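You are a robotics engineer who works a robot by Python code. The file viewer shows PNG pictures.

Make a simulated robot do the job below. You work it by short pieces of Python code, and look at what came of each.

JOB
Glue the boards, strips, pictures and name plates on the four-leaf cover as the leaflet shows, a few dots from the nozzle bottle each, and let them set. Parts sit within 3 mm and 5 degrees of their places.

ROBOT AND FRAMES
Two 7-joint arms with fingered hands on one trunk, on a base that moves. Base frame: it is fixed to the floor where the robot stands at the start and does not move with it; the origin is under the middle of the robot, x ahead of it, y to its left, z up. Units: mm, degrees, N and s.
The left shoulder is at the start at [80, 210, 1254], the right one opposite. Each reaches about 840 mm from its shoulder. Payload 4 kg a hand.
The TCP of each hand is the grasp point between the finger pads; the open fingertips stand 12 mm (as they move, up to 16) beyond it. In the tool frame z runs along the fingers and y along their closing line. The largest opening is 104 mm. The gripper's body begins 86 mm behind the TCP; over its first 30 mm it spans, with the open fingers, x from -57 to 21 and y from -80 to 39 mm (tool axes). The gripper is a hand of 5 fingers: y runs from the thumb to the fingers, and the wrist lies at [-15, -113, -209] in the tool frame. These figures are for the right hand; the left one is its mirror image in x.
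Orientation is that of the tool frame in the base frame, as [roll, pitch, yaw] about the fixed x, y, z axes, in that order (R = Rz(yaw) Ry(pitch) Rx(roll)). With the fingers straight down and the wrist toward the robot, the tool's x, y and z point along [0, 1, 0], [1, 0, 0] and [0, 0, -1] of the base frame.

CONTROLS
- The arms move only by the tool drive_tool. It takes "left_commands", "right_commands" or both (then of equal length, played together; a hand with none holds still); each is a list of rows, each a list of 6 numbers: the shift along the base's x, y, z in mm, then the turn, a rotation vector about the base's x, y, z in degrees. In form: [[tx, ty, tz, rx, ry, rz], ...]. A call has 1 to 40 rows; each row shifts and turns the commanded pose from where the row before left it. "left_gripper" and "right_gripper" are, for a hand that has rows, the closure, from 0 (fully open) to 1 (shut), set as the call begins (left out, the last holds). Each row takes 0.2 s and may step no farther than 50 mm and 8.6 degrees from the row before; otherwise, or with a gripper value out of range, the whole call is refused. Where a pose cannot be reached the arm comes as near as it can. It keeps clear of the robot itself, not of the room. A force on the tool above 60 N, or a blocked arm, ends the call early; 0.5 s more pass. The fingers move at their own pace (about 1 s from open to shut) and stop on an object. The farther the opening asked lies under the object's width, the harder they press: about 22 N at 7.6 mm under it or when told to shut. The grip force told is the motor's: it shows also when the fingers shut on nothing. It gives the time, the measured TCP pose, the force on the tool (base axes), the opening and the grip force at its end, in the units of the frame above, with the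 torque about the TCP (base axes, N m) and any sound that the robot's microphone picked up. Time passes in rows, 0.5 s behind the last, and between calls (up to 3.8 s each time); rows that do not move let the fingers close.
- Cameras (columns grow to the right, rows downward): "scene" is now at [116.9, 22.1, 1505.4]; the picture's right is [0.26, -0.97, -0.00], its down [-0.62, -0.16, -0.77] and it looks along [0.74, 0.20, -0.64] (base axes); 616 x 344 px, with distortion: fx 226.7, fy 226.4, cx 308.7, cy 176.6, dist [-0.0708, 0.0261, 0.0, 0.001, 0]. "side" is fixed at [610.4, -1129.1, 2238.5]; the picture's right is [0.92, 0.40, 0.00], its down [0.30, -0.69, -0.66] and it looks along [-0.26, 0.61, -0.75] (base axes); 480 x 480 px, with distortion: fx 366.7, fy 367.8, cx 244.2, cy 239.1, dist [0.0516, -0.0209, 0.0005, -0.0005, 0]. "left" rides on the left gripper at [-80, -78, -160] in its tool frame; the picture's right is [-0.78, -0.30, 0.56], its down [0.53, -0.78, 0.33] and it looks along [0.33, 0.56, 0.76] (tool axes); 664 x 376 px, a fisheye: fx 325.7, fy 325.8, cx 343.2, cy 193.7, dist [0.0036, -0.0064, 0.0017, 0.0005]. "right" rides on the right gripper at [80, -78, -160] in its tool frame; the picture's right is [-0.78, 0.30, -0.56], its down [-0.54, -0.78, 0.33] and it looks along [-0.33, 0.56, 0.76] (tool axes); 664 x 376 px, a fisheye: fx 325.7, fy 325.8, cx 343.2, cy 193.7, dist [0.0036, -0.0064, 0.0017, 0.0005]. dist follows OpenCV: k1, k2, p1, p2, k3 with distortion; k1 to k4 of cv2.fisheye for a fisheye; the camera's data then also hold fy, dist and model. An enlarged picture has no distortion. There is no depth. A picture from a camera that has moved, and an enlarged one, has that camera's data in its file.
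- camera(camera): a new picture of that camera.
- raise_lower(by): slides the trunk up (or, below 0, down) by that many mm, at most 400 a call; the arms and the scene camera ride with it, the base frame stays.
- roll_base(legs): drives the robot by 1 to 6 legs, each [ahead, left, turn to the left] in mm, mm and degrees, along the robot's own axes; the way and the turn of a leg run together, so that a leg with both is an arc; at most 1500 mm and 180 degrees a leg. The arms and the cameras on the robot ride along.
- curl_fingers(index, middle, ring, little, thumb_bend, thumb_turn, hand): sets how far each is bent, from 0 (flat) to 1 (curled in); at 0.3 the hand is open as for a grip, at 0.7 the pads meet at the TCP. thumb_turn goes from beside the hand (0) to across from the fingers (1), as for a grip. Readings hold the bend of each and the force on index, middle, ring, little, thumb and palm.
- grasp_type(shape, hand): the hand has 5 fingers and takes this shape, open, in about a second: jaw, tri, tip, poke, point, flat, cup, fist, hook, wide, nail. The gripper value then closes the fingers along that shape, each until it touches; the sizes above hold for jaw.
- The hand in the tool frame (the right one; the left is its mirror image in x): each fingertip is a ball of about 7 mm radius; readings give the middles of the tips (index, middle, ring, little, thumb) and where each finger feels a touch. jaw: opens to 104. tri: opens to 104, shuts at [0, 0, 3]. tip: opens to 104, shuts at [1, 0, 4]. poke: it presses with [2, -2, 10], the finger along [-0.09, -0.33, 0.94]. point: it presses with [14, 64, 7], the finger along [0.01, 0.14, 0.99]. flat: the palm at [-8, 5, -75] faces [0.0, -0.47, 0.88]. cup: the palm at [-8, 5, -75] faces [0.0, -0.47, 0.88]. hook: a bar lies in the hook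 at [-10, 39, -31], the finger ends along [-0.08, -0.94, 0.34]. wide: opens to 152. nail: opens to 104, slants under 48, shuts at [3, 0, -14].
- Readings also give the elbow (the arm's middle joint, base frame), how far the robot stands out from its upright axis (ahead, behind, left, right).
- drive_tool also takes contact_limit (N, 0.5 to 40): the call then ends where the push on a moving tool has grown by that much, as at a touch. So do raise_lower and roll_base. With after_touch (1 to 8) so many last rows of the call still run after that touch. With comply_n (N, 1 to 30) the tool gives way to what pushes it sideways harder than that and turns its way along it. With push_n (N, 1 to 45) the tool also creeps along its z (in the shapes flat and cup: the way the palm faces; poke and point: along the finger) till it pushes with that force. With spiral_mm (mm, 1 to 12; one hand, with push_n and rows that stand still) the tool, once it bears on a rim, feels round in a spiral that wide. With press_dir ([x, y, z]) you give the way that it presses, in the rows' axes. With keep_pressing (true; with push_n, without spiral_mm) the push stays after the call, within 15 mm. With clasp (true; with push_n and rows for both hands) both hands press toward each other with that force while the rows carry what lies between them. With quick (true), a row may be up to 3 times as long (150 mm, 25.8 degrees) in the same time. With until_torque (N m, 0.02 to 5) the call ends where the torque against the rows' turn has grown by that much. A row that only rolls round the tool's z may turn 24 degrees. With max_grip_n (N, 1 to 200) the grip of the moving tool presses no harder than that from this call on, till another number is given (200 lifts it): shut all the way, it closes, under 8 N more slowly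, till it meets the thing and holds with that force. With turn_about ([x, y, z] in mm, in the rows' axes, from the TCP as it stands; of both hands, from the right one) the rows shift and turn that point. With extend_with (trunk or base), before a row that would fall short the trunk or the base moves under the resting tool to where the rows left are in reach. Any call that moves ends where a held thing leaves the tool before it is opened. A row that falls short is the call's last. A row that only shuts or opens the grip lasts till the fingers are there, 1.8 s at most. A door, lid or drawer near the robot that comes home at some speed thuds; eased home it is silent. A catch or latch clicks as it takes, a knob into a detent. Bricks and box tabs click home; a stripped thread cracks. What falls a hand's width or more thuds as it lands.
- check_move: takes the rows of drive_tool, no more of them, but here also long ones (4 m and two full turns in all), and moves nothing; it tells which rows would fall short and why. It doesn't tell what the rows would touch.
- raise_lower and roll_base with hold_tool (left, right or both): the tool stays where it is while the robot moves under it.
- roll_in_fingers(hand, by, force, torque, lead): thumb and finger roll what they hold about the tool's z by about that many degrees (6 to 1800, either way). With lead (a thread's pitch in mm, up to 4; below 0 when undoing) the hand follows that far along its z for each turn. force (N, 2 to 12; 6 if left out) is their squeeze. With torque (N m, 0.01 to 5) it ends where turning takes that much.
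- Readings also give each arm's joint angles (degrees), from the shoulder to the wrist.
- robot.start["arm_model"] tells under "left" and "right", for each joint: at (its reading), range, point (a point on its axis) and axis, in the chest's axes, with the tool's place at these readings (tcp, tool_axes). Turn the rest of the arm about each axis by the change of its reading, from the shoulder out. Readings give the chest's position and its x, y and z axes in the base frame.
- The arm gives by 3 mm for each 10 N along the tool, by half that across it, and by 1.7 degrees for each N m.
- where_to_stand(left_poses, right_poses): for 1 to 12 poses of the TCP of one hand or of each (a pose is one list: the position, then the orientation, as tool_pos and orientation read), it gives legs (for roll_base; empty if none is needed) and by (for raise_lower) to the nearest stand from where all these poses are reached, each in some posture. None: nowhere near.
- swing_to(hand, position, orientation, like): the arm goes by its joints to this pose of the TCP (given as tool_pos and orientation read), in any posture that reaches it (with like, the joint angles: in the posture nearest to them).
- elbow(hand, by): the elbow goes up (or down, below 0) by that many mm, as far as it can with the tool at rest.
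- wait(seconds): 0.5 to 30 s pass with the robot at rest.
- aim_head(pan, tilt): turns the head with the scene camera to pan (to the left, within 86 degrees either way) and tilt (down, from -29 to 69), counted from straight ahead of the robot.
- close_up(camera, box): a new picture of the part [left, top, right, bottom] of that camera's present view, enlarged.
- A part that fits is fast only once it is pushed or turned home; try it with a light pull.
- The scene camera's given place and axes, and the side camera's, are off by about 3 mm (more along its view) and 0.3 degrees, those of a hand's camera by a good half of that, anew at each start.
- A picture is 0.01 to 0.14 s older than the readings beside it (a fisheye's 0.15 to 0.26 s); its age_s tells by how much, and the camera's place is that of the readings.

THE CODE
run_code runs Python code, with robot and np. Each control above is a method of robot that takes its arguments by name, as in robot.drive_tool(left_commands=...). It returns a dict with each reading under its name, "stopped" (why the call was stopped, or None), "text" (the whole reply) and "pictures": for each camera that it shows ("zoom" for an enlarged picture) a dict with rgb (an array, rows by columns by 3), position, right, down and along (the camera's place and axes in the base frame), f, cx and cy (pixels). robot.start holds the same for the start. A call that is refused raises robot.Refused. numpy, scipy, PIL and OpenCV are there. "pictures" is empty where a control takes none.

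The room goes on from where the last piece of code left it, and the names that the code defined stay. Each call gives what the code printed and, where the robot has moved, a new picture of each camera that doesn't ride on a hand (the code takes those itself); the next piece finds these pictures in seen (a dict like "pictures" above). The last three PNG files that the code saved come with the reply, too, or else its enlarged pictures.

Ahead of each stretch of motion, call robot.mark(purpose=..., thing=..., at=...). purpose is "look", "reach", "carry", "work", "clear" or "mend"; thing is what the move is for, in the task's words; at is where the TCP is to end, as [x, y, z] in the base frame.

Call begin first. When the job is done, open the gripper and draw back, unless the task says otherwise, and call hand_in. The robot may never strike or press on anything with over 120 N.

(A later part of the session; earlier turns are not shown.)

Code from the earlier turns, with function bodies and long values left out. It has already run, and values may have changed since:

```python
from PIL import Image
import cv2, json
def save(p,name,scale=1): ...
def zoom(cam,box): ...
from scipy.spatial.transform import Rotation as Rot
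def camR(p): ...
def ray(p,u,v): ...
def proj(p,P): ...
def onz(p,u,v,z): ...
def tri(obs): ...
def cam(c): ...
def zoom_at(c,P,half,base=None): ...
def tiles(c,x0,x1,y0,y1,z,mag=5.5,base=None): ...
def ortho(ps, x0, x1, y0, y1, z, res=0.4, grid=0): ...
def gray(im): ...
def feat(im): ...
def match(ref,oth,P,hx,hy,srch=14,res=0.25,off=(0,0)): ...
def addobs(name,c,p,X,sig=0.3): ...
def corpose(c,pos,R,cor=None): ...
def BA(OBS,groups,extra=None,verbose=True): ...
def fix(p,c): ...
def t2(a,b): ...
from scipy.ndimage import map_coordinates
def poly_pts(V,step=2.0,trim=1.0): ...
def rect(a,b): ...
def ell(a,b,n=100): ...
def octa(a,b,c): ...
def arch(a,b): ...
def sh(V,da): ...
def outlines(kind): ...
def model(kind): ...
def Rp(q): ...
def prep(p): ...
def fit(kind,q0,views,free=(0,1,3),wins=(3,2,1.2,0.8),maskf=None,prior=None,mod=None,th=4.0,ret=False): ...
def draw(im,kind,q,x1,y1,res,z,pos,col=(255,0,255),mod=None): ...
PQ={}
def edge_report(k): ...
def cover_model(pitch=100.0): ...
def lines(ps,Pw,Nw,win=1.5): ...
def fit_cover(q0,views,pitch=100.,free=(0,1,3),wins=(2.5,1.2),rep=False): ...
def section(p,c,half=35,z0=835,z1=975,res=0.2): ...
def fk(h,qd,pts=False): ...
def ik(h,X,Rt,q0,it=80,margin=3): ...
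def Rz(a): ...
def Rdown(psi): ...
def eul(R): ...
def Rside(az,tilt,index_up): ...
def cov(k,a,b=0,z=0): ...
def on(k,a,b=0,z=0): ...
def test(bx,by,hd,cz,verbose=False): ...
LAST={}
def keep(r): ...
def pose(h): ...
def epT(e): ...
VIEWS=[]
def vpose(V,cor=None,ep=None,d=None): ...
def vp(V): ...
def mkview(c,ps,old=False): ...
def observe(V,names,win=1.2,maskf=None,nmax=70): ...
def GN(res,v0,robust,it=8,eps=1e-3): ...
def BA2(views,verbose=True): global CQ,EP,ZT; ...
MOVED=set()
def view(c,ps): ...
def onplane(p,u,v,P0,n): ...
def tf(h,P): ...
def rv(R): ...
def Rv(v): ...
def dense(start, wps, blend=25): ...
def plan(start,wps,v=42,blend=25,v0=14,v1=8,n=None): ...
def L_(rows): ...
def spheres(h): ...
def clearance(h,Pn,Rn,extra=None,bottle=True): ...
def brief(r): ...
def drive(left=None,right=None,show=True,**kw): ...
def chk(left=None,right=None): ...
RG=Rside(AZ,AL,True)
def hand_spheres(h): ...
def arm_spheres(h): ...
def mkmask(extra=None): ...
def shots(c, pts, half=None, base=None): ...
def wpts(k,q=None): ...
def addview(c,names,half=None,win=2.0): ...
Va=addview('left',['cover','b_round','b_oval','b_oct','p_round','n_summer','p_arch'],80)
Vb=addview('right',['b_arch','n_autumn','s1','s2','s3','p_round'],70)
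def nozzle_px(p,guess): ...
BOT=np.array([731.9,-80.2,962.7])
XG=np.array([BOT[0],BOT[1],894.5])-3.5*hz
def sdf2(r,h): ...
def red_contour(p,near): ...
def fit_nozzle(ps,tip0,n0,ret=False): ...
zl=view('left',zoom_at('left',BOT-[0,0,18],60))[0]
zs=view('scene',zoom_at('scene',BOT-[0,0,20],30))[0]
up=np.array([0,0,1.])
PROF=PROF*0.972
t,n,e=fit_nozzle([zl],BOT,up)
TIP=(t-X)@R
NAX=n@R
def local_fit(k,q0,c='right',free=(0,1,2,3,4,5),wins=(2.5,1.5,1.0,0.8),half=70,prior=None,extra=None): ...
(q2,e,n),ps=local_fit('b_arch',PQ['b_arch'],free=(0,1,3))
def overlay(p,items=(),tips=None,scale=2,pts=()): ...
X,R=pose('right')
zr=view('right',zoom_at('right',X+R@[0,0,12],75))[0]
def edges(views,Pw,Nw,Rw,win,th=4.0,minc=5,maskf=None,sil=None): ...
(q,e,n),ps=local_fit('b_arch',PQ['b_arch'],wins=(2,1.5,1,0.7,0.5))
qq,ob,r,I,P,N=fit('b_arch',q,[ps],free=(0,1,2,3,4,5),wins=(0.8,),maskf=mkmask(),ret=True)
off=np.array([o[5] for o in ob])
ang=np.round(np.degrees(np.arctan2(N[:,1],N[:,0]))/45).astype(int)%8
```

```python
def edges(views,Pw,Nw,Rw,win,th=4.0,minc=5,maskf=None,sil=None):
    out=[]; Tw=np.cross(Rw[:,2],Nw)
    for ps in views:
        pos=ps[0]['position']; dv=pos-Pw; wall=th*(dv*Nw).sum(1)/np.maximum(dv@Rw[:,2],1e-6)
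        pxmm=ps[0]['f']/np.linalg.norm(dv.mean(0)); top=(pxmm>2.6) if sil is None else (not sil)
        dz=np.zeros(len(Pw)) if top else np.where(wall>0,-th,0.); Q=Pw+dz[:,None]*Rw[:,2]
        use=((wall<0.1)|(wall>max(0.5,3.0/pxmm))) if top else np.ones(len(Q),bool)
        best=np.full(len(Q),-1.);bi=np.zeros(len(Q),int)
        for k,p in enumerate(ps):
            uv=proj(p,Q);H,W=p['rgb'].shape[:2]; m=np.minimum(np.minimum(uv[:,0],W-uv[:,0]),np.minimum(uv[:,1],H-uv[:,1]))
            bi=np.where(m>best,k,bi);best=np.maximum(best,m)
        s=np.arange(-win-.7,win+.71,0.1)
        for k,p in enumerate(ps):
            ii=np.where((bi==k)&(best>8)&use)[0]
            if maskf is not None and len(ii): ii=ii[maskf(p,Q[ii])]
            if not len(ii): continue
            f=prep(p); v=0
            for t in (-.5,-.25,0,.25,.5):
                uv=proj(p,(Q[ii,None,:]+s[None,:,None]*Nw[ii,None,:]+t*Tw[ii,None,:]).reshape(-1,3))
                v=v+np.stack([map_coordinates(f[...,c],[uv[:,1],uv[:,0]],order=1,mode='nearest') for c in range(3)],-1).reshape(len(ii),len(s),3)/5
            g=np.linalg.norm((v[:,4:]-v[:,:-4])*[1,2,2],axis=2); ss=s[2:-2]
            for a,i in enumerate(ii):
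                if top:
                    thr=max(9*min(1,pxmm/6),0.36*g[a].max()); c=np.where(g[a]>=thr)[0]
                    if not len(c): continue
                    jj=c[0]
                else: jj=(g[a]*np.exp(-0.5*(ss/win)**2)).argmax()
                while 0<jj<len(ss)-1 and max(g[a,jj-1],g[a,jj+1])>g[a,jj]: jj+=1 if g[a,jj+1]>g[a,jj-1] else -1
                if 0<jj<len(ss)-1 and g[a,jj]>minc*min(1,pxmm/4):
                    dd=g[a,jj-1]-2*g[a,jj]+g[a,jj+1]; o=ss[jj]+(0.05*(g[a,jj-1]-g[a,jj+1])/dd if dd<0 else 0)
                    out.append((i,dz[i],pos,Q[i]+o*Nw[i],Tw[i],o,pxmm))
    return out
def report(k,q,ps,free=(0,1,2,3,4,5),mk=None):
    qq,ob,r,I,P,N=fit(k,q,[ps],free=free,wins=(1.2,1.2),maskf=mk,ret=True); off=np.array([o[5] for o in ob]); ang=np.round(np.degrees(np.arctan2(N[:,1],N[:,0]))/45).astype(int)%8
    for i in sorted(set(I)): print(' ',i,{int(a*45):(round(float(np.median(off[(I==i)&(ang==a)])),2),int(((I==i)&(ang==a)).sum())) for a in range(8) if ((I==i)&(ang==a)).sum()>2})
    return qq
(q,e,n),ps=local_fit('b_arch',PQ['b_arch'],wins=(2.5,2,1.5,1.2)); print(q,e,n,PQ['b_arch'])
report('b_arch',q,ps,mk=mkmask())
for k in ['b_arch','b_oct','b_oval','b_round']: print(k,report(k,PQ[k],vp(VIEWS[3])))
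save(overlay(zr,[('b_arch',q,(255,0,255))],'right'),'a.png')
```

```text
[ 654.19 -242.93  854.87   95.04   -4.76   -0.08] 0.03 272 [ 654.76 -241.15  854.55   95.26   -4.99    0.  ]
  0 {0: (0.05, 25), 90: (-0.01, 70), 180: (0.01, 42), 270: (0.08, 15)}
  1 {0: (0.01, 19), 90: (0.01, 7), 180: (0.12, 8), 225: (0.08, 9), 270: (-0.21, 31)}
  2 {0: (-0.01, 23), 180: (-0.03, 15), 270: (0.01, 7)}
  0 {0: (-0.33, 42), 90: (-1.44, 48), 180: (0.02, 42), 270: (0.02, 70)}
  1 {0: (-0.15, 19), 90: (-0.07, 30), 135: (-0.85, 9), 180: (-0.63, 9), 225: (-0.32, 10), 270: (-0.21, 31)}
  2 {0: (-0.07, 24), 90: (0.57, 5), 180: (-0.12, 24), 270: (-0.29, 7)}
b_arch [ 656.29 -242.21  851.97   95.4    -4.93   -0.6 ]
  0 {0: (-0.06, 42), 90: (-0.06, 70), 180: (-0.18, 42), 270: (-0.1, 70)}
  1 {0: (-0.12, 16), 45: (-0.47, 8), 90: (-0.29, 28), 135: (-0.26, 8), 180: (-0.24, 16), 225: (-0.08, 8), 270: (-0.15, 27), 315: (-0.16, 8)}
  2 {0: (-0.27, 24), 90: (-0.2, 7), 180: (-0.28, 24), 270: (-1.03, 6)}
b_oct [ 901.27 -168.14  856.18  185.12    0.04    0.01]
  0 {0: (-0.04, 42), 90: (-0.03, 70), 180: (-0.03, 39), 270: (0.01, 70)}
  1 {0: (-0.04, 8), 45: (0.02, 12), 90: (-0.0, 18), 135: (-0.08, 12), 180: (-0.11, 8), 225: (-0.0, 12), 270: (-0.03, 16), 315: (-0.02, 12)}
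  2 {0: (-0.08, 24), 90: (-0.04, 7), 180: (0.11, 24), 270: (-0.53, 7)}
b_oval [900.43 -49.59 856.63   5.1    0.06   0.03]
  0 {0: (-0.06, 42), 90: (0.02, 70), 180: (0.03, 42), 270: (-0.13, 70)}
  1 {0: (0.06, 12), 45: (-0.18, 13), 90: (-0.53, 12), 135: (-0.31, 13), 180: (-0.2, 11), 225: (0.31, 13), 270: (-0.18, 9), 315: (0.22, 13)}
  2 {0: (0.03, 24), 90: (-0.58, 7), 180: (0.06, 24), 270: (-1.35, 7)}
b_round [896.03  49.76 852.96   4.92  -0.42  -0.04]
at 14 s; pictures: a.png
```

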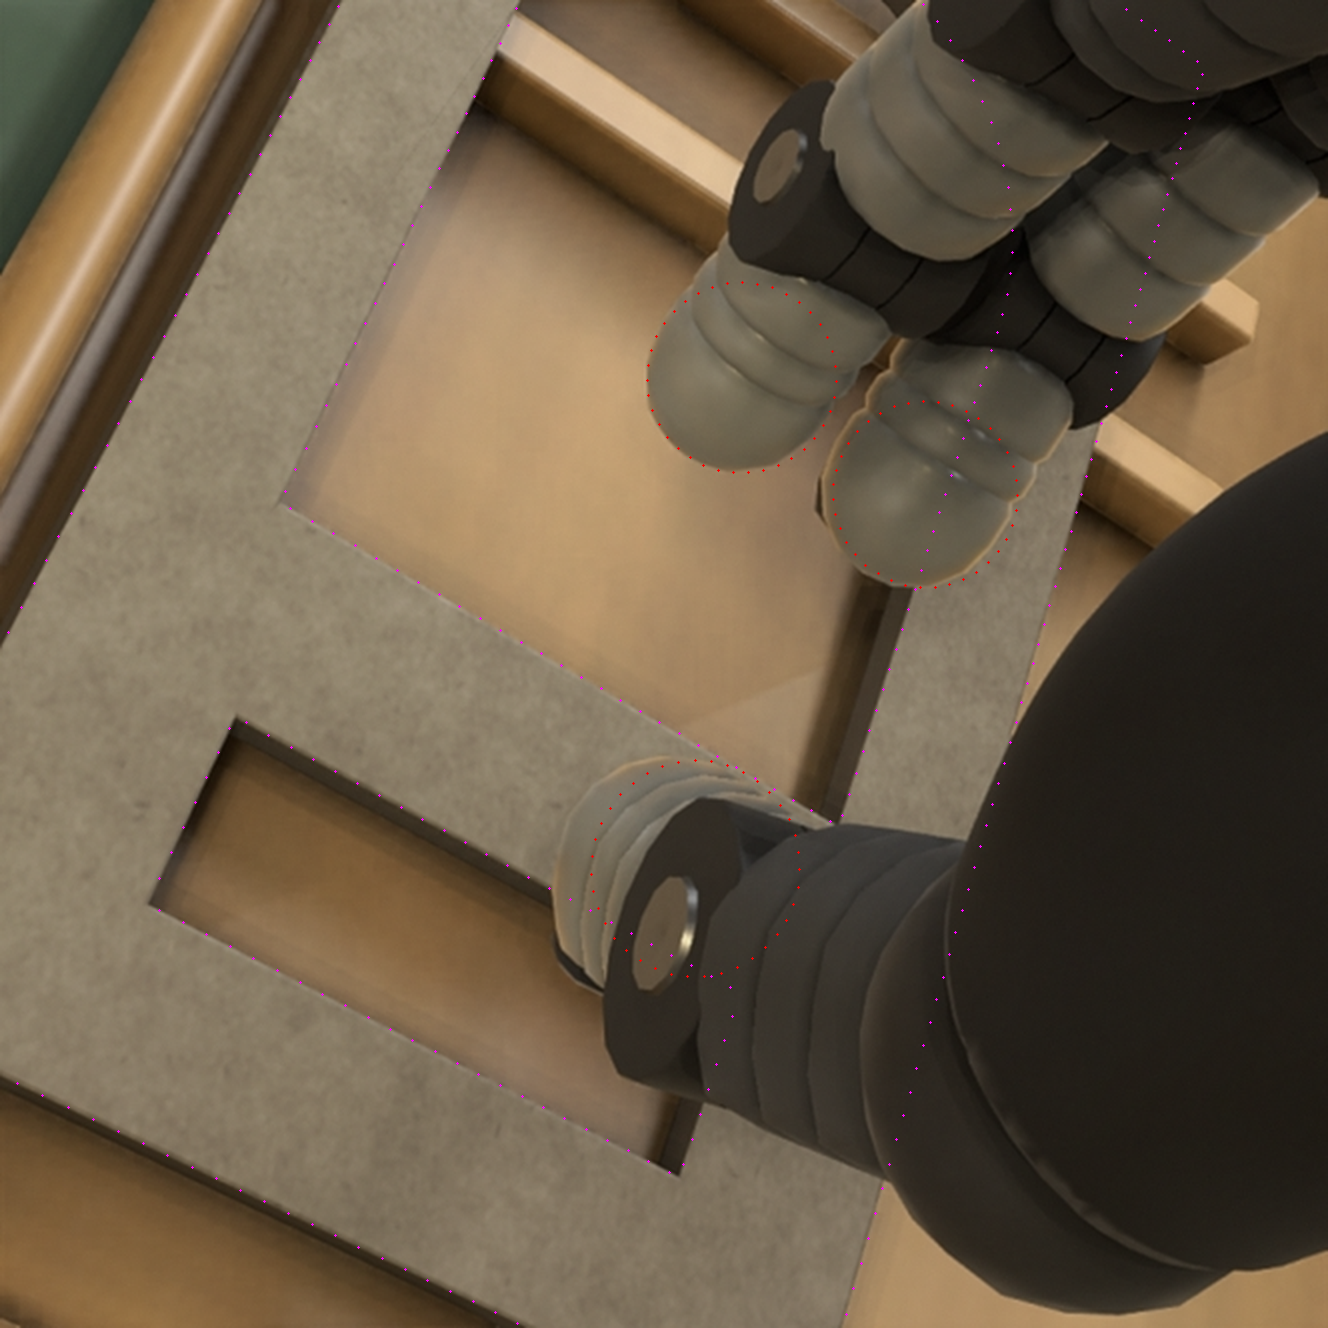

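```python
HE={'left':[],'right':[]}
def he_add(h,p,X,R): HE[h].append(np.r_[(np.array(p['position'])-X)@R,Rot.from_matrix(R.T@camR(p)).as_rotvec()])
for h,V in(('left',VIEWS[2]),('right',VIEWS[3])): he_add(h,V['ps'][0],np.array(robot.start[h+'_tool_pos']),Rot.from_euler('xyz',robot.start[h+'_orientation'],degrees=True).as_matrix())
def Re_(e): return Rot.from_euler('xyz',e,degrees=True).as_matrix()
he_add('left',VIEWS[6]['ps'][0],np.array([680.4,578.1,1169.7]),Re_([-179.8,0,109.9])); he_add('right',VIEWS[5]['ps'][0],np.array([781.7,147.1,1090.7]),Re_([-179.9,0,109.7]))
he_add('left',Va['ps'][0],np.array([704.2,-13.8,925.1]),Re_([179.6,69.9,111.9])); he_add('right',Vb['ps'][0],np.array([657.0,-273.6,887.7]),Re_([174.9,-0.1,-174.8]))
for h in HE: he_add(h,cam(h),*pose(h)); print(h); print(np.array(HE[h])*[1,1,1,57.3,57.3,57.3])
def he(h):
    a=np.array(HE[h]); o=np.array(HE['left' if h=='right' else 'right'])*[-1,1,1,1,-1,-1]; m=np.vstack([a,o]).mean(0); return m[:3],Rot.from_rotvec(m[3:]).as_matrix()
print(he('right')[0],he('right')[1].T.round(4).tolist())
def campose(h,p=None):
    p=p or cam(h); t,Rc=he(h); R=camR(p)@Rc.T; return np.array(p['position'])-R@t,R
for V in VIEWS[7:9]: observe(V,list(V['obs']),win=1.5,maskf=V['mk'])
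BA2(VIEWS,2); print(PQ['b_arch'])
(q,e,n),ps=local_fit('b_arch',PQ['b_arch'],wins=(2.5,2,1.5,1.2)); print(q,e,n); print(campose('right')[0],pose('right')[0])
```

```text
left
[[ -79.97  -77.52 -159.26  -38.45  -38.48 -143.54]
 [ -79.72  -78.23 -159.43  -38.57  -38.63 -143.74]
 [ -79.01  -78.39 -160.02  -38.45  -38.34 -143.7 ]
 [ -79.46  -79.07 -159.93  -38.49  -38.46 -143.73]]
right
[[  79.33  -77.06 -160.56  -38.6    38.38  143.62]
 [  79.93  -77.56 -159.56  -38.5    38.6   143.53]
 [  79.41  -77.85 -160.42  -38.58   38.51  143.66]
 [  79.32  -78.33 -159.92  -38.61   38.47  143.63]]
[  79.52  -78.   -159.89] [[-0.7765, 0.2965, -0.556], [-0.5347, -0.7768, 0.3326], [-0.3333, 0.5556, 0.7618]]
prior cost 50.2 med 0.28 EP [-5.39 -4.21 -0.07] ZT 856.88 +-0.47 CQ [704.33 366.94 860.16   4.65   0.     0.  ] [0.56 0.33 0.47 0.05]
  scene [ 1.64 -4.4   1.89 -0.22  0.2  -0.2 ] [0.54 0.56 0.53 0.05 0.05 0.06]
  side [-0.17  1.21  2.02 -0.02  0.08  0.09] [1.25 0.95 0.97 0.03 0.04 0.05]
  left [ 0.56  1.07  2.41 -0.06 -0.01  0.2 ] [0.38 0.5  0.51 0.05 0.05 0.05]
  right [-1.8  -0.48  1.01 -0.08 -0.01 -0.11] [0.43 0.41 0.47 0.05 0.05 0.05]
  view scene True [ 0.53  0.02 -0.08 -0.05  0.02 -0.01] 16
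  view side True [ 0. -0. -0. -0. -0. -0.] 16
  view left True [-0.26 -0.16  0.51 -0.04 -0.04  0.06] 16
  view right True [-0.27  0.16 -0.08 -0.09  0.04 -0.01] 15
  view scene False [-0.31  0.07  0.12  0.   -0.   -0.01] 7
  view right False [-0.33  0.12  0.2  -0.01  0.07 -0.02] ['cover', 'b_oct', 'n_spring', 'b_round']
  view left False [-0.09 -0.3   0.17 -0.04  0.01 -0.07] ['cover']
  view left False [ 0.6  -0.45 -0.74  0.13  0.04 -0.08] 7
  view right False [ 0.13  0.58 -0.22  0.06  0.04  0.05] ['b_arch', 'n_autumn', 's1', 's2', 's3']
  view scene False [ 0.01 -0.02  0.18 -0.    0.    0.02] 10
[ 654.47 -241.44  854.72   95.13   -4.98    0.04]
[ 654.61 -242.66  854.45   95.02   -4.82   -0.06] 0.02 271
[ 656.52 -273.6   888.39] [ 656.1 -273.3  888.3]
at 14 s; pictures: 236_zoom.png, 237_zoom.png, 238_zoom.png
```

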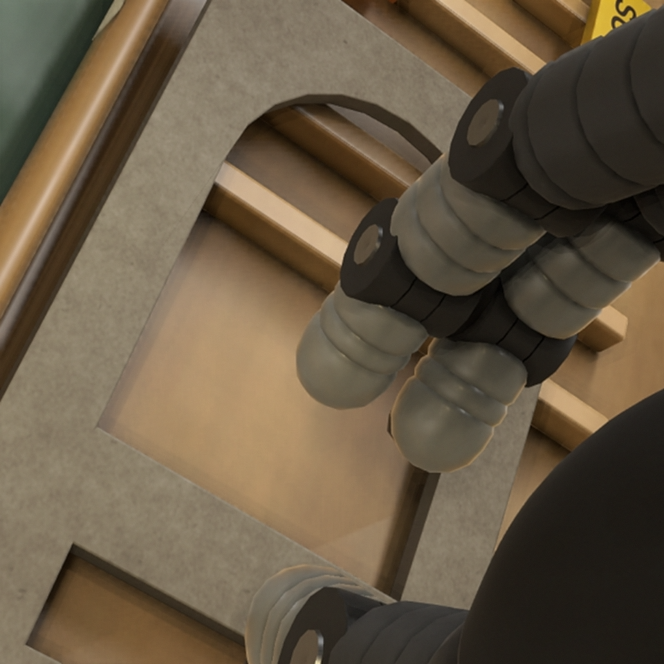

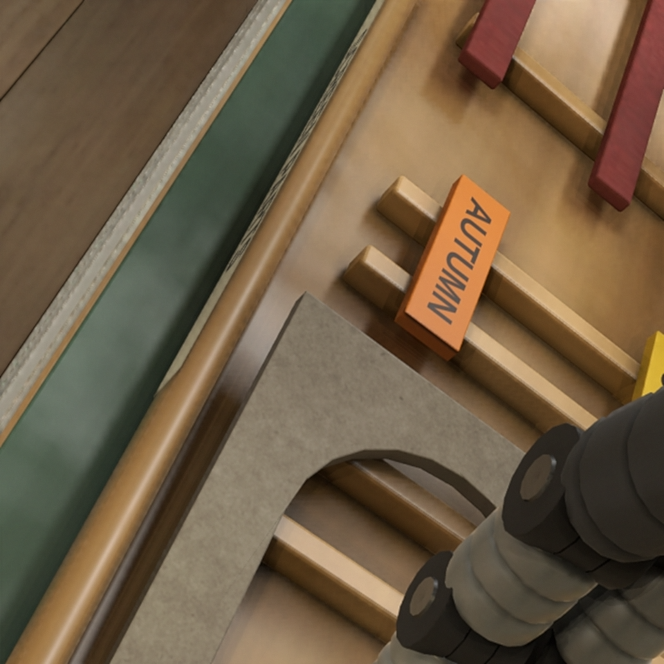

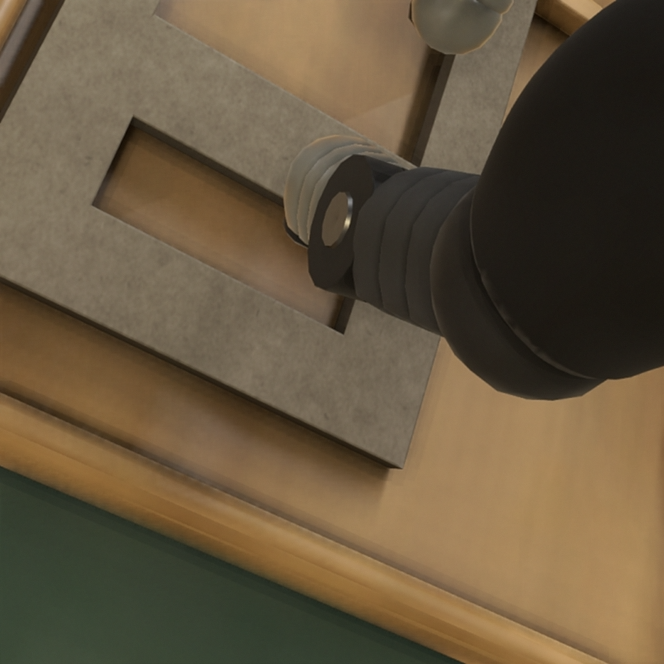

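```python
def tips_nom(w):
    zf=np.interp(w,[0,20,75,102],[4.2,4.4,4.4,3.35]); zt=np.interp(w,[0,20,75,102],[2.8,2.6,2.6,1.9])
    return np.array([[8.8,w/2+6.6,zf],[-9.0,w/2+6.6,zf],[-0.1,-(w/2+7.8),zt]])
def grasp_pose(q,ab,rel,h,w):
    tp=tips_nom(w); m=(tp[0]+tp[1])/2; y=m-tp[2]; y/=np.linalg.norm(y); x=np.array([1.,0,0]); x-=y*(x@y); x/=np.linalg.norm(x); G=np.array([x,y,np.cross(x,y)]).T
    R=Rp(q)@Rdown(rel)@G.T; c=q[:3]+Rp(q)@np.array([ab[0],ab[1],h]); return c-R@((m+tp[2])/2+[0,0.2,0]),R
def clos(w): return float(np.clip(1-w/104,0,1))
Xc,Rc=campose('right'); XGa,RGa=grasp_pose(q,(-32.3,0),0,2.0,14)
rows,P_,R_=plan((Xc,Rc),[(XGa+[0,0,7],RGa)],v=20)
robot.mark(purpose='reach',thing='arch board',at=[float(a) for a in XGa])
r=drive(right=rows,right_gripper=clos(17.2),max_grip_n=5); print(r['right_fingertips'])
def tips_in(q,h='right',XR=None):
    X,R=XR or campose(h); return ((np.array(LAST[h+'_fingertips'])[[0,1,4]]@R.T+X)-q[:3])@Rp(q)
(q,e,n),ps=local_fit('b_arch',q,wins=(2.5,2,1.5,1.2)); print(q,e,n); print(tips_in(q))
def look(h='right',items=(),name='a.png',off=(0,0,8),half=75,tips=True,pts=()):
    X,R=campose(h); z=view(h,zoom_at(h,X+R@np.array(off),half))[0]; save(overlay(z,items,h if tips else None,scale=1.5,pts=pts),name)
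look(items=[('b_arch',q,(255,0,255))])
```

```text
t=14.9 stop=None
 l [729.9, -76.3, 894.0] [179.8, 69.8, 111.4] F[0.2, 0.3, 0.1] w=32.9 gf=3.6 ff=[1.9, 2.2, 0.0, 0.1, 3.8, 0.1] q=[-57, 34, -18, 45, -66, -20, 159]
 r [657.1, -274.6, 863.6] [172.0, 0.0, -174.8] F[-0.4, 0.1, -0.2] w=17.3 gf=0.0 ff=[0.0, 0.0, 0.0, 0.0, 0.0, 0.0] q=[94, 59, -66, 42, 87, -110, -127]
 left_touch: [[-7.2, 16.0, 2.4], [8.0, 15.9, 5.0], -, -, [0.2, -21.2, 4.1]] | right joints allow a turn about the tool's z of: [220.0, -50.0]
[[8.4, 15.5, 3.7], [-9.2, 14.3, 3.5], [-26.0, -6.9, -58.2], [-36.0, -8.1, -65.0], [0.3, -11.8, 2.4]]
[ 653.8  -243.01  854.5    95.13   -4.77   -0.12] 0.02 246
[[-15.48   8.29   9.62]
 [-16.65  -9.31   9.73]
 [-42.79   0.14   9.39]]
at 15 s; pictures: scene, side, a.png
```

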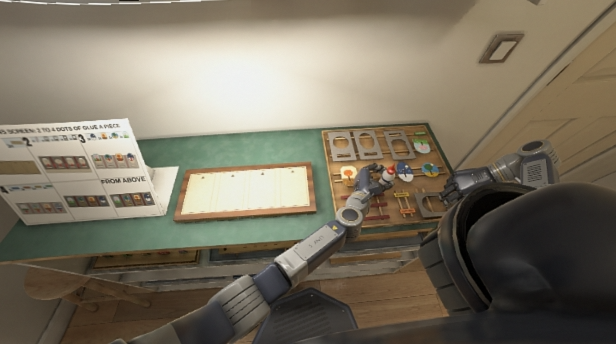

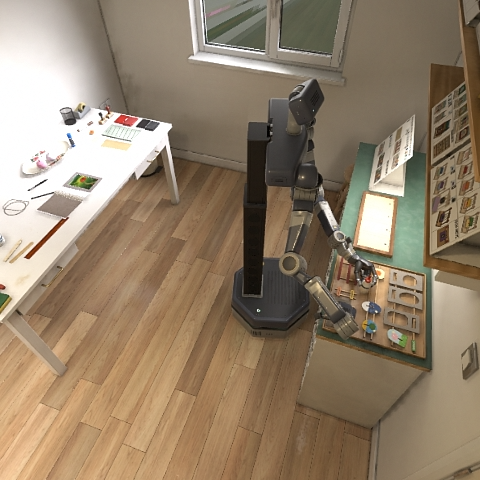

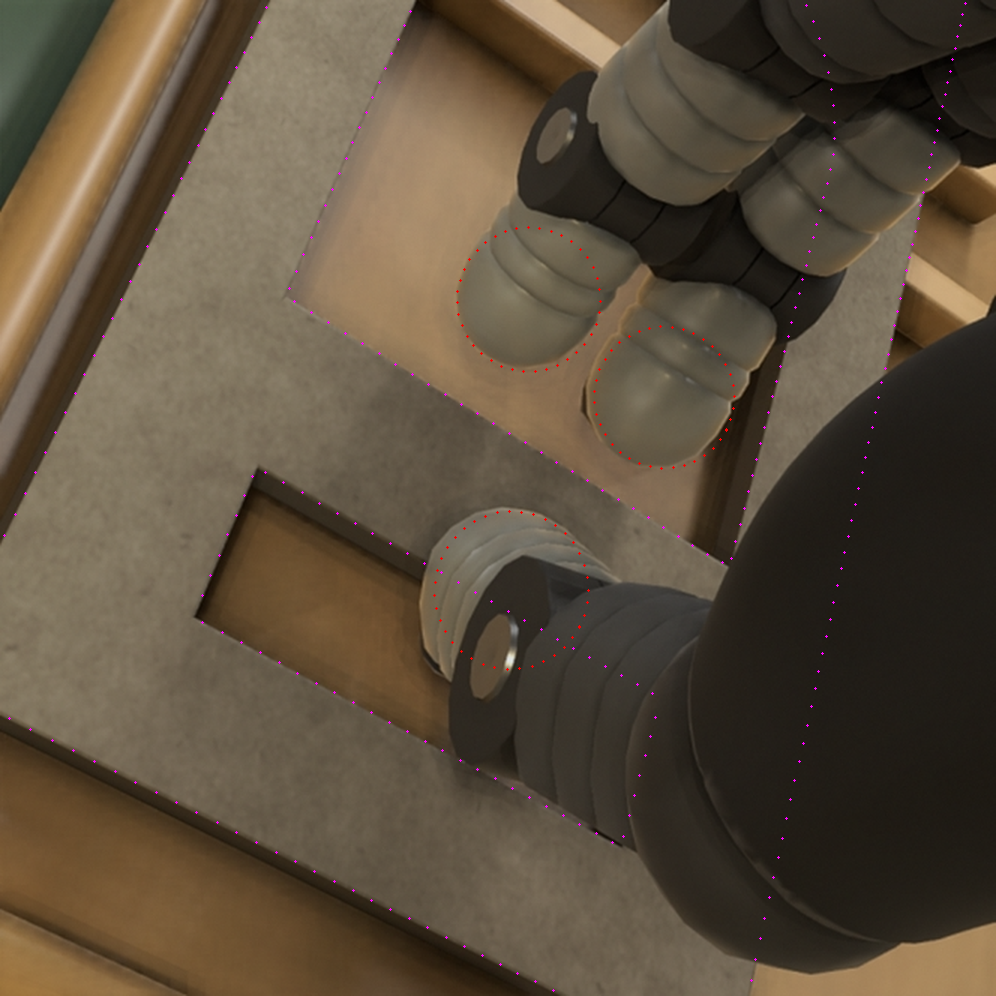

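```python
r=keep(robot.wait(seconds=0.5)); print(r['clock'],r['right_fingertips'],r['right_bend'],r['right_grip_width'])
look(items=[('b_arch',q,(255,0,255))]); print(tips_in(q))
```

```text
15.4 [[8.2, 15.3, 4.2], [-9.3, 16.0, 3.7], [-24.7, -6.5, -55.6], [-37.0, -8.5, -62.3], [0.4, -17.4, 3.1]] [0.63, 0.63, 0.95, 0.96, 0.63, 1.0] 18.8
[[-15.75   8.09   9.16]
 [-15.05  -9.41   9.66]
 [-48.45   0.23   8.46]]
at 15 s; pictures: scene, side, a.png
```

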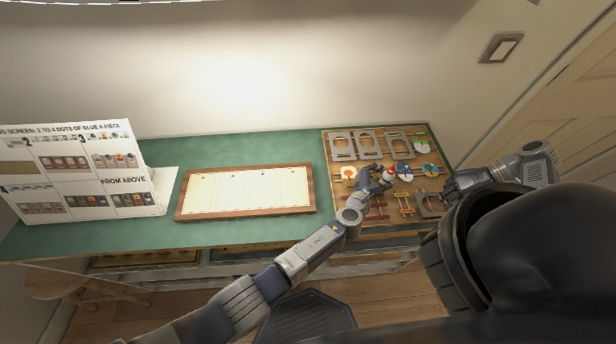

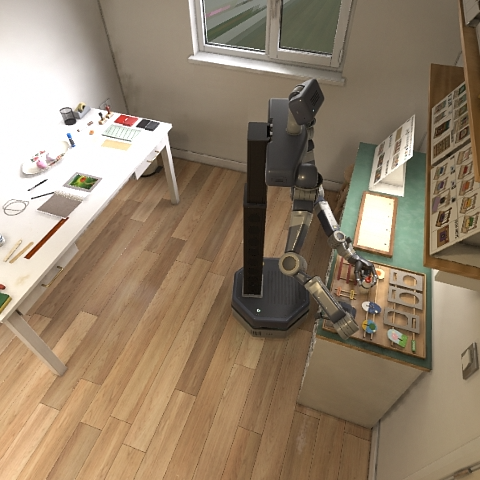

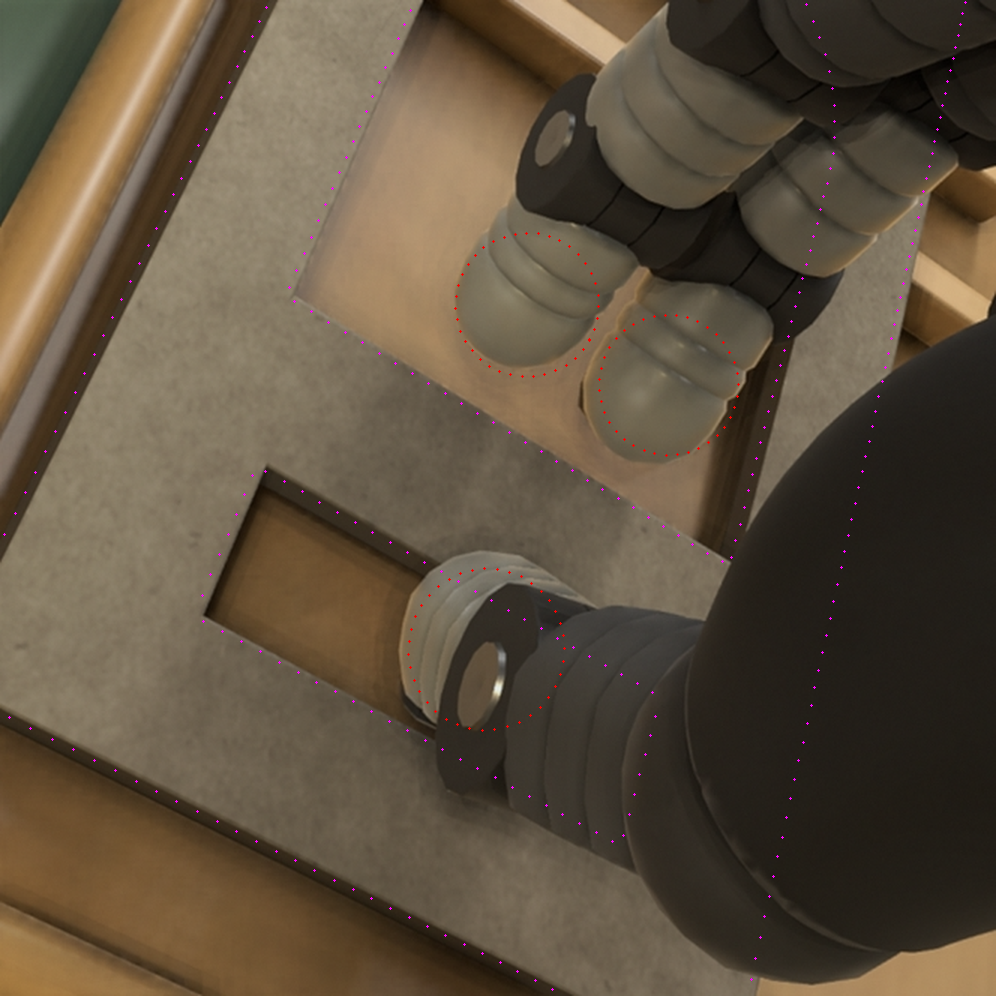

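```python
(q,e,n),ps=local_fit('b_arch',q,wins=(2.5,2,1.5,1.2)); print(q,e,n); print(tips_in(q))
Xc,Rc=campose('right'); XGa,RGa=grasp_pose(q,(-32.2,0),0,2.0,14); print(XGa-Xc)
rows,P_,R_=plan((Xc,Rc),[(XGa,RGa)],v=4); rows=np.vstack([rows,np.zeros((1,6))])
r=drive(right=rows,contact_limit=3); print(r['right_fingertips'])
(q1,e,n),ps=local_fit('b_arch',q,wins=(2.5,2,1.5,1.2)); print(q1,e,n); print(tips_in(q1))
look(items=[('b_arch',q1,(255,0,255))])
```

```text
[ 654.41 -242.62  854.85   95.1    -4.86   -0.11] 0.02 242
[[-16.1    8.73   8.87]
 [-15.38  -8.77   9.37]
 [-48.79   0.86   8.22]]
[ 0.39  0.18 -6.73]
t=16.6 stop=stopped in row 3 (right hand): the force on the tool changed by as much as was asked; the commanded pose now lies on the row's line, as far along as the tool got
 l [730.0, -76.4, 894.0] [179.8, 69.8, 111.4] F[-0.7, 0.2, -0.2] w=32.9 gf=4.2 ff=[1.6, 2.7, 0.1, 0.0, 4.1, 0.0] q=[-57, 34, -18, 45, -66, -20, 159]
 r [657.8, -275.0, 860.3] [171.6, -0.2, -174.8] F[-0.2, -0.9, 0.1] w=18.9 gf=0.1 ff=[0.0, 0.0, 0.1, 0.1, 1.0, 0.0] q=[93, 59, -66, 41, 87, -110, -128]
 left_touch: [[-8.1, 16.7, 3.4], [7.9, 15.5, 5.2], -, -, [-0.4, -20.7, 3.7]] | right_touch: [-, -, -, -, [4.2, -19.5, 11.9]] | right joints allow a turn about the tool's z of: [220.0, -50.0] | stopped in row 3 (right hand): the force on the tool changed by as much as was asked; the commanded pose now lies on the row's line, as far along as the tool got
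[[8.2, 15.3, 4.4], [-9.3, 16.0, 3.7], [-24.7, -6.5, -55.6], [-37.0, -8.5, -62.3], [0.0, -16.5, 3.6]]
[ 654.95 -244.1   854.67   95.02   -4.85   -0.22] 0.02 246
[[-16.26   7.65   5.43]
 [-15.57  -9.85   6.12]
 [-48.03  -0.62   4.23]]
at 17 s; pictures: scene, side, a.png
```

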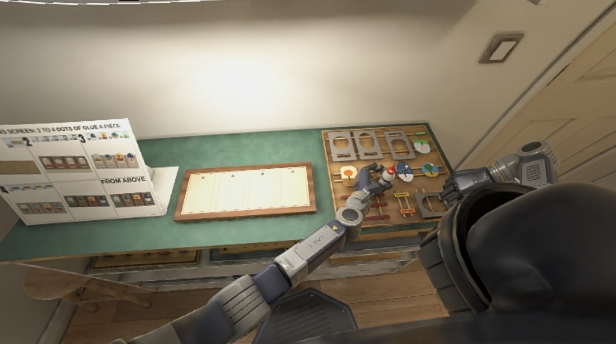

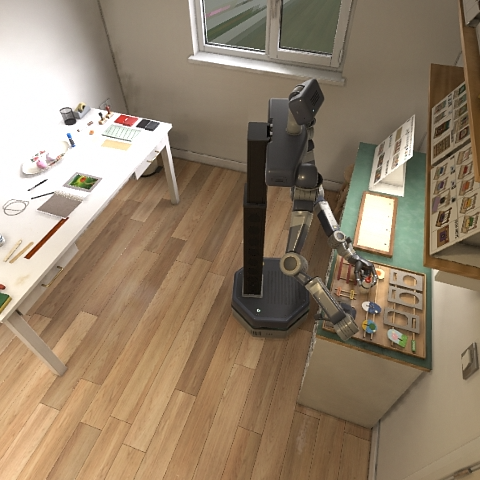

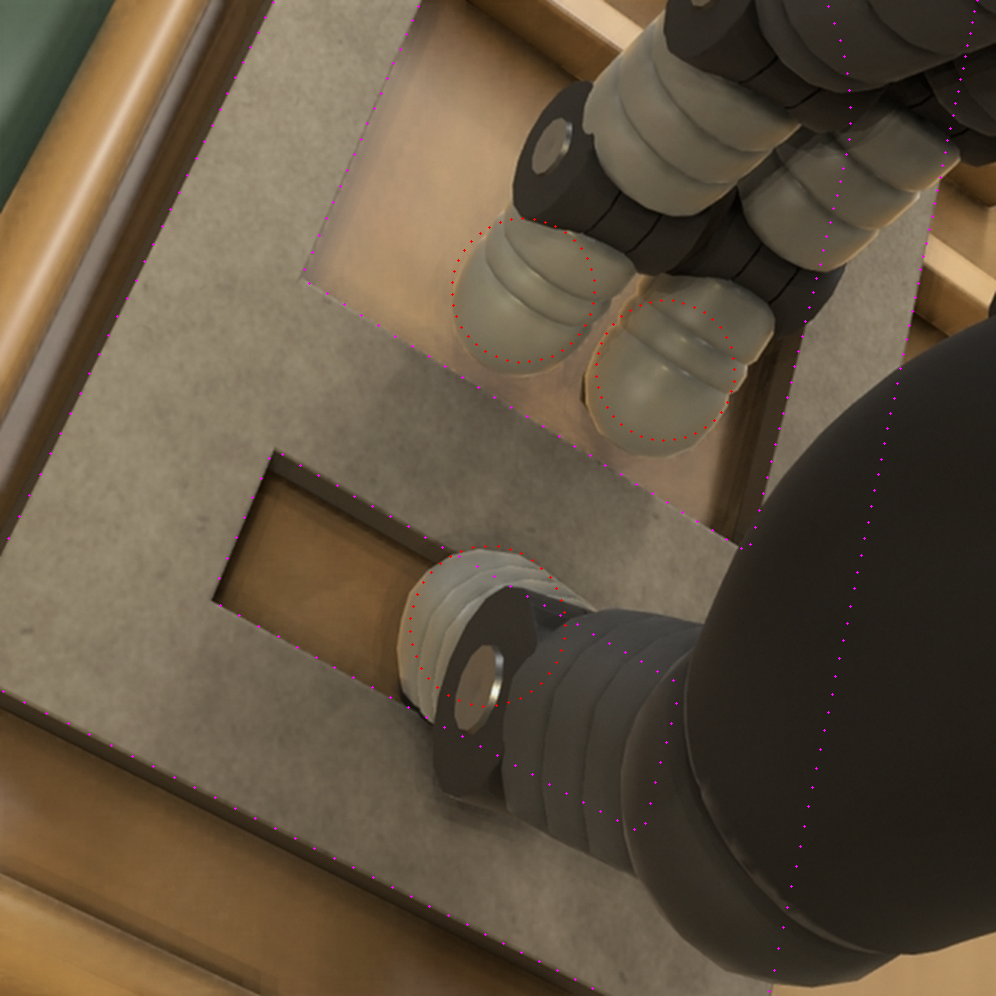

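```python
Xc,Rc=campose('right'); piv=Xc+Rc@np.array([0,-19.5,11.9]); dR=Rv(Rc[:,0]*6.8); 
Xn=piv+dR@(Xc-piv)+[0,0,0.25]; Rn=dR@Rc; print(tips_in(q1,XR=(Xn,Rn)),eul(Rn))
rows,_,_=plan((Xc,Rc),[(Xn,Rn)],v=20)
r=drive(right=rows,show=False)
r=drive(right=np.zeros((2,6)),right_gripper=1.0,max_grip_n=5); print(r['right_fingertips'])
(q2,e,n),ps=local_fit('b_arch',q1,wins=(3,2,1.5,1.2)); print(q2,e,n); print(tips_in(q2))
look(items=[('b_arch',q2,(255,0,255))])
```

```text
[[-15.34   7.66   1.55]
 [-14.56  -9.84   2.16]
 [-47.03  -0.61   4.13]] [ 178.4     0.07 -174.85]
t=18.8 stop=None
 l [730.8, -76.9, 895.2] [179.8, 69.8, 111.4] F[0.3, 0.6, 0.6] w=33.1 gf=4.4 ff=[1.3, 2.6, 0.0, 0.0, 4.0, 0.0] q=[-57, 34, -18, 45, -66, -20, 159]
 r [657.3, -273.2, 859.8] [178.2, -0.1, -174.9] F[-0.2, -0.3, 2.4] w=9.3 gf=5.1 ff=[2.3, 2.7, 0.1, 0.0, 6.1, 0.0] q=[97, 57, -68, 51, 83, -107, -123]
 left_mean force: [0.07, 0.14, -0.05] | left_touch: [[-7.9, 15.4, 2.9], [9.2, 16.5, 4.2], -, -, [-0.4, -20.5, 4.1]] | right_mean force: [0.14, -0.53, 2.58] | right_touch: [[9.4, 6.1, 5.7], [-8.2, 6.4, 5.9], -, -, [-0.2, -9.2, 6.3]] | right joints allow a turn about the tool's z of: [220.0, -60.0]
[[8.7, 12.1, 3.8], [-8.2, 12.3, 4.3], [-25.4, -8.0, -61.6], [-36.9, -9.2, -66.5], [-0.2, -13.9, 3.3]]
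[ 654.07 -243.68  854.39   95.11   -4.82   -0.01] 0.02 235
[[-18.75   8.55   3.05]
 [-18.57  -8.35   2.48]
 [-44.69  -0.36   4.84]]
at 19 s; pictures: scene, side, a.png
```

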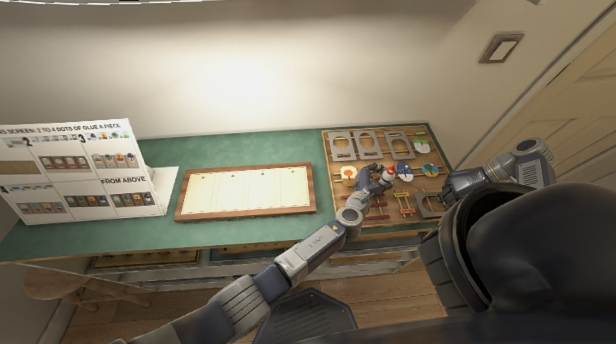

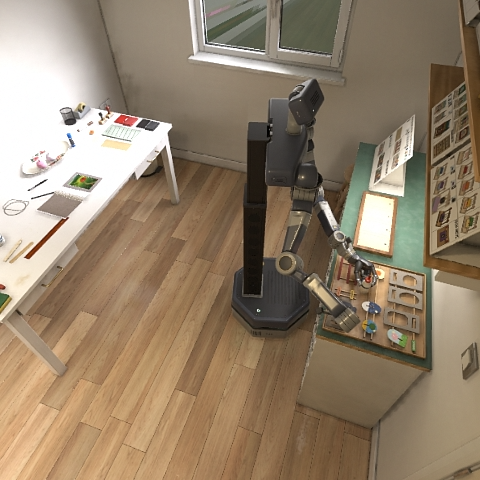

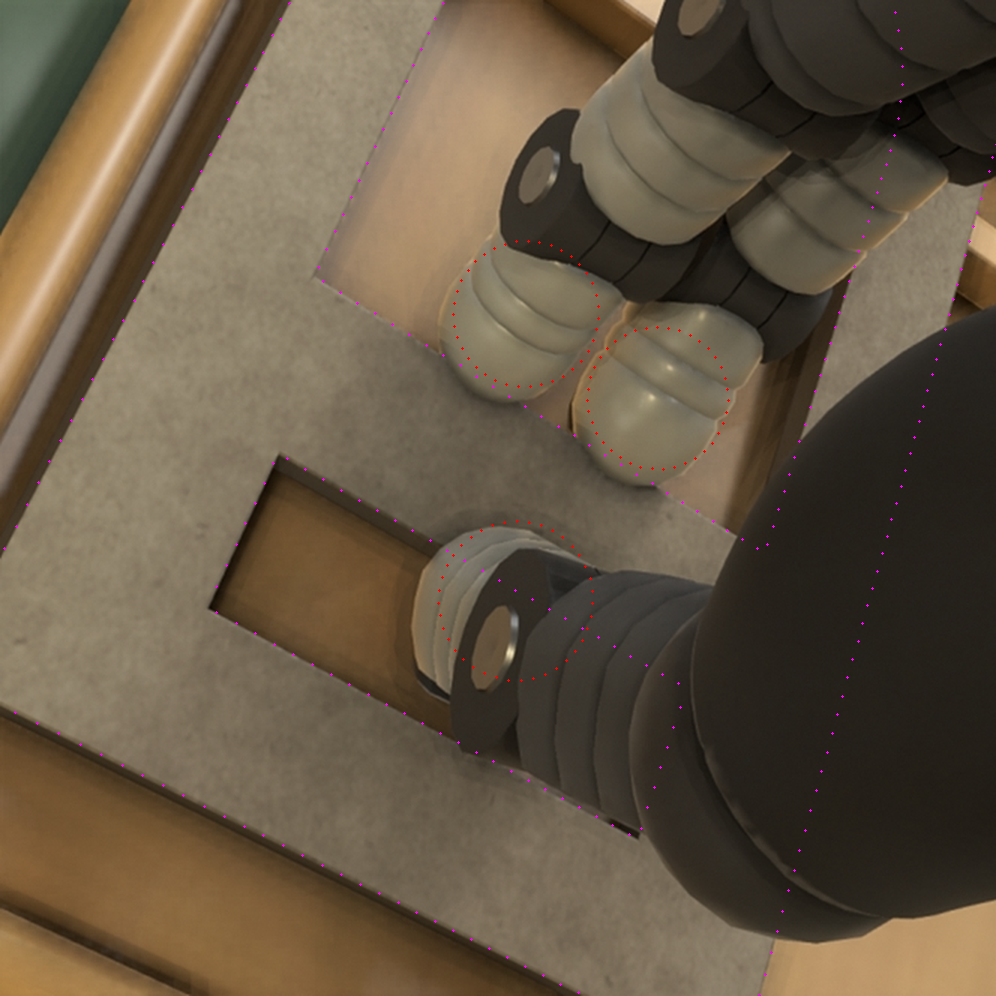

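```python
def to_tool(q,XR): X,R=XR; return (q[:3]-X)@R, R.T@Rp(q)
def q_of(P,R): e=eul(R); return np.array([P[0],P[1],P[2],e[2],e[1],e[0]])
def from_tool(G,XR): X,R=XR; return q_of(X+R@G[0],R@G[1])
G=to_tool(q2,campose('right')); MOVED.add('b_arch')
robot.mark(purpose='carry',thing='arch board',at=[657,-273,915])
r=drive(right=np.array([[0,0,z,0,0,0] for z in (4,8,14,16,10,3,0)],float)); print(r['right_fingertips'])
def inhand(k,G,wins=(3,2,1.5,1.2),half=70):
    XR=campose('right'); (q,e,n),ps=local_fit(k,from_tool(G,XR),wins=wins,half=half); G2=to_tool(q,XR)
    print(k,'in hand',q,e,n,'shift',G2[0]-G[0],'turn',rv(G2[1]@G[1].T)); return G2,q
G,q=inhand('b_arch',G,wins=(4,3,2,1.5,1.2)); print(tips_in(q)); look(items=[('b_arch',q,(255,0,255))],half=100)
save(zoom_at('side',q[:3],22),'b.png',1.5)
```

```text
t=20.1 stop=stopped in row 5 (right hand): the held thing left the tool; the commanded pose is now the measured one
 l [731.0, -76.9, 895.2] [179.8, 69.8, 111.4] F[-0.3, 1.0, -0.5] w=33.1 gf=4.8 ff=[1.4, 2.6, 0.1, 0.0, 4.1, 0.0] q=[-57, 34, -18, 45, -66, -20, 159]
 r [657.0, -272.8, 885.8] [178.0, 0.0, -174.8] F[-0.3, -0.2, -0.2] w=0.1 gf=4.7 ff=[0.0, 0.0, 0.0, 0.0, 0.0, 0.1] q=[98, 58, -66, 54, 84, -110, -120]
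 left_touch: [[-7.5, 16.5, 2.8], [9.1, 15.7, 4.2], -, -, [0.3, -22.1, 4.1]] | right joints allow a turn about the tool's z of: [220.0, -70.0] | stopped in row 5 (right hand): the held thing left the tool; the commanded pose is now the measured one
[[9.4, 6.7, 3.8], [-9.0, 5.8, 3.7], [-24.8, -7.2, -56.7], [-37.0, -8.1, -62.2], [0.6, -6.3, 2.4]]
b_arch in hand [ 642.19 -269.96  929.81   89.12   16.22   -2.43] 0.43 95 shift [ 13.89 -25.25 -49.72] turn [21.27 -1.4   5.74]
[[ 16.31  -2.33 -44.97]
 [ 17.31 -20.72 -45.42]
 [  4.5  -12.35 -47.87]]
at 20 s; pictures: scene, side, a.png, b.png
```

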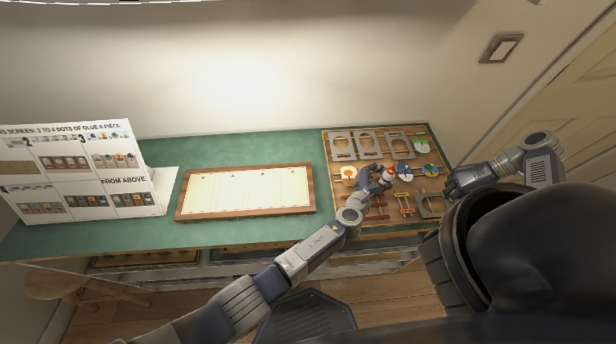

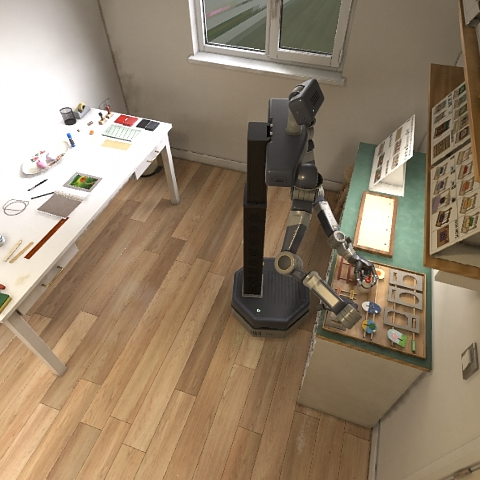

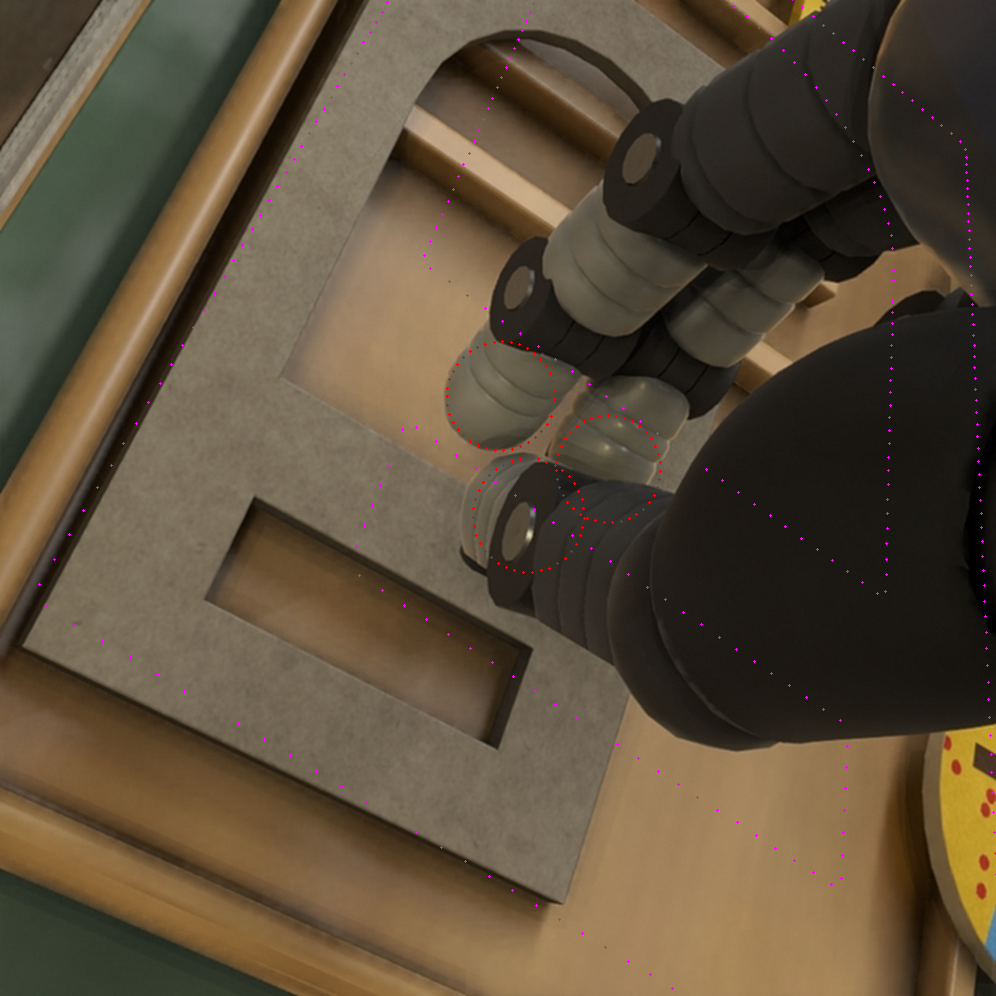

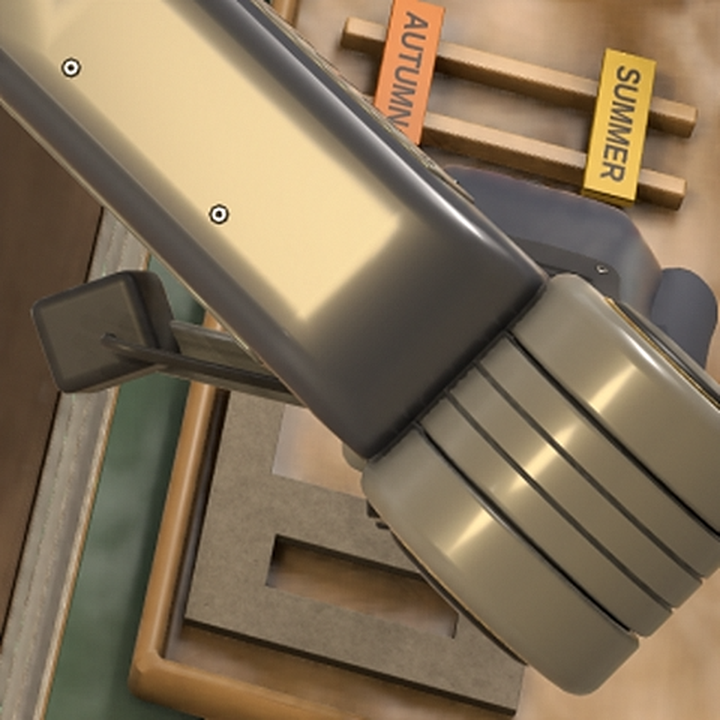

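```python
robot.mark(purpose='mend',thing='arch board',at=[657,-273,886])
r=keep(robot.grasp_type(shape='nail',hand='right')); print(r['right_fingertips'],r['right_bend'],r['right_grip_width'])
r=drive(right=np.zeros((5,6)),right_gripper=clos(26),max_grip_n=10); print(r['right_fingertips'],r['right_bend'])
(q,e,n),ps=local_fit('b_arch',q2,wins=(4,3,2,1.5,1.2)); print(q,e,n); print(tips_in(q))
look(items=[('b_arch',q,(255,0,255))],off=(0,0,-10),half=75)
X,R=campose('right'); zl=view('left',zoom_at('left',X+R@[0,0,-20],55))[0]; save(overlay(zl,[],'right'),'b.png')
save(zoom_at('scene',X,30),'c.png',2)
```

```text
[[1.8, 56.8, 2.9], [-9.1, -4.1, -47.0], [-24.8, -7.2, -56.7], [-36.0, -8.0, -62.1], [-0.9, -56.9, 2.2]] [0.32, 0.92, 0.95, 0.96, 0.32, 1.0] 95.1
t=23.6 stop=None
 l [730.8, -76.9, 895.0] [-180.0, 69.8, 111.7] F[-0.8, 0.2, -0.9] w=33.1 gf=4.1 ff=[1.3, 2.4, 0.1, 0.0, 3.9, 0.0] q=[-57, 34, -18, 45, -66, -20, 159]
 r [657.0, -272.7, 886.0] [178.0, 0.0, -174.8] F[-0.1, 0.6, -0.1] w=26.4 gf=0.1 ff=[0.0, 0.0, 0.0, 0.0, 0.1, 0.0] q=[98, 58, -66, 54, 84, -110, -119]
 left_mean force: [-0.21, -0.06, 0.24] | left_touch: [[-7.8, 15.8, 2.6], [7.3, 15.3, 3.8], -, -, [0.4, -22.0, 3.4]] | right_mean force: [0.08, 0.07, -0.05] | right joints allow a turn about the tool's z of: [220.0, -70.0]
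[[3.4, 20.5, -14.0], [-8.7, -3.9, -46.8], [-24.8, -7.2, -56.7], [-36.0, -8.0, -62.1], [2.5, -21.4, -15.1]] [0.71, 0.93, 0.95, 0.96, 0.5, 1.0]
[ 652.22 -241.05  855.28   95.35   -4.97   -0.08] 0.03 282
[[ -7.98   2.03  46.3 ]
 [-30.68 -10.09  80.3 ]
 [-49.76   1.25  49.58]]
at 24 s; pictures: scene, side, a.png, b.png, c.png
```

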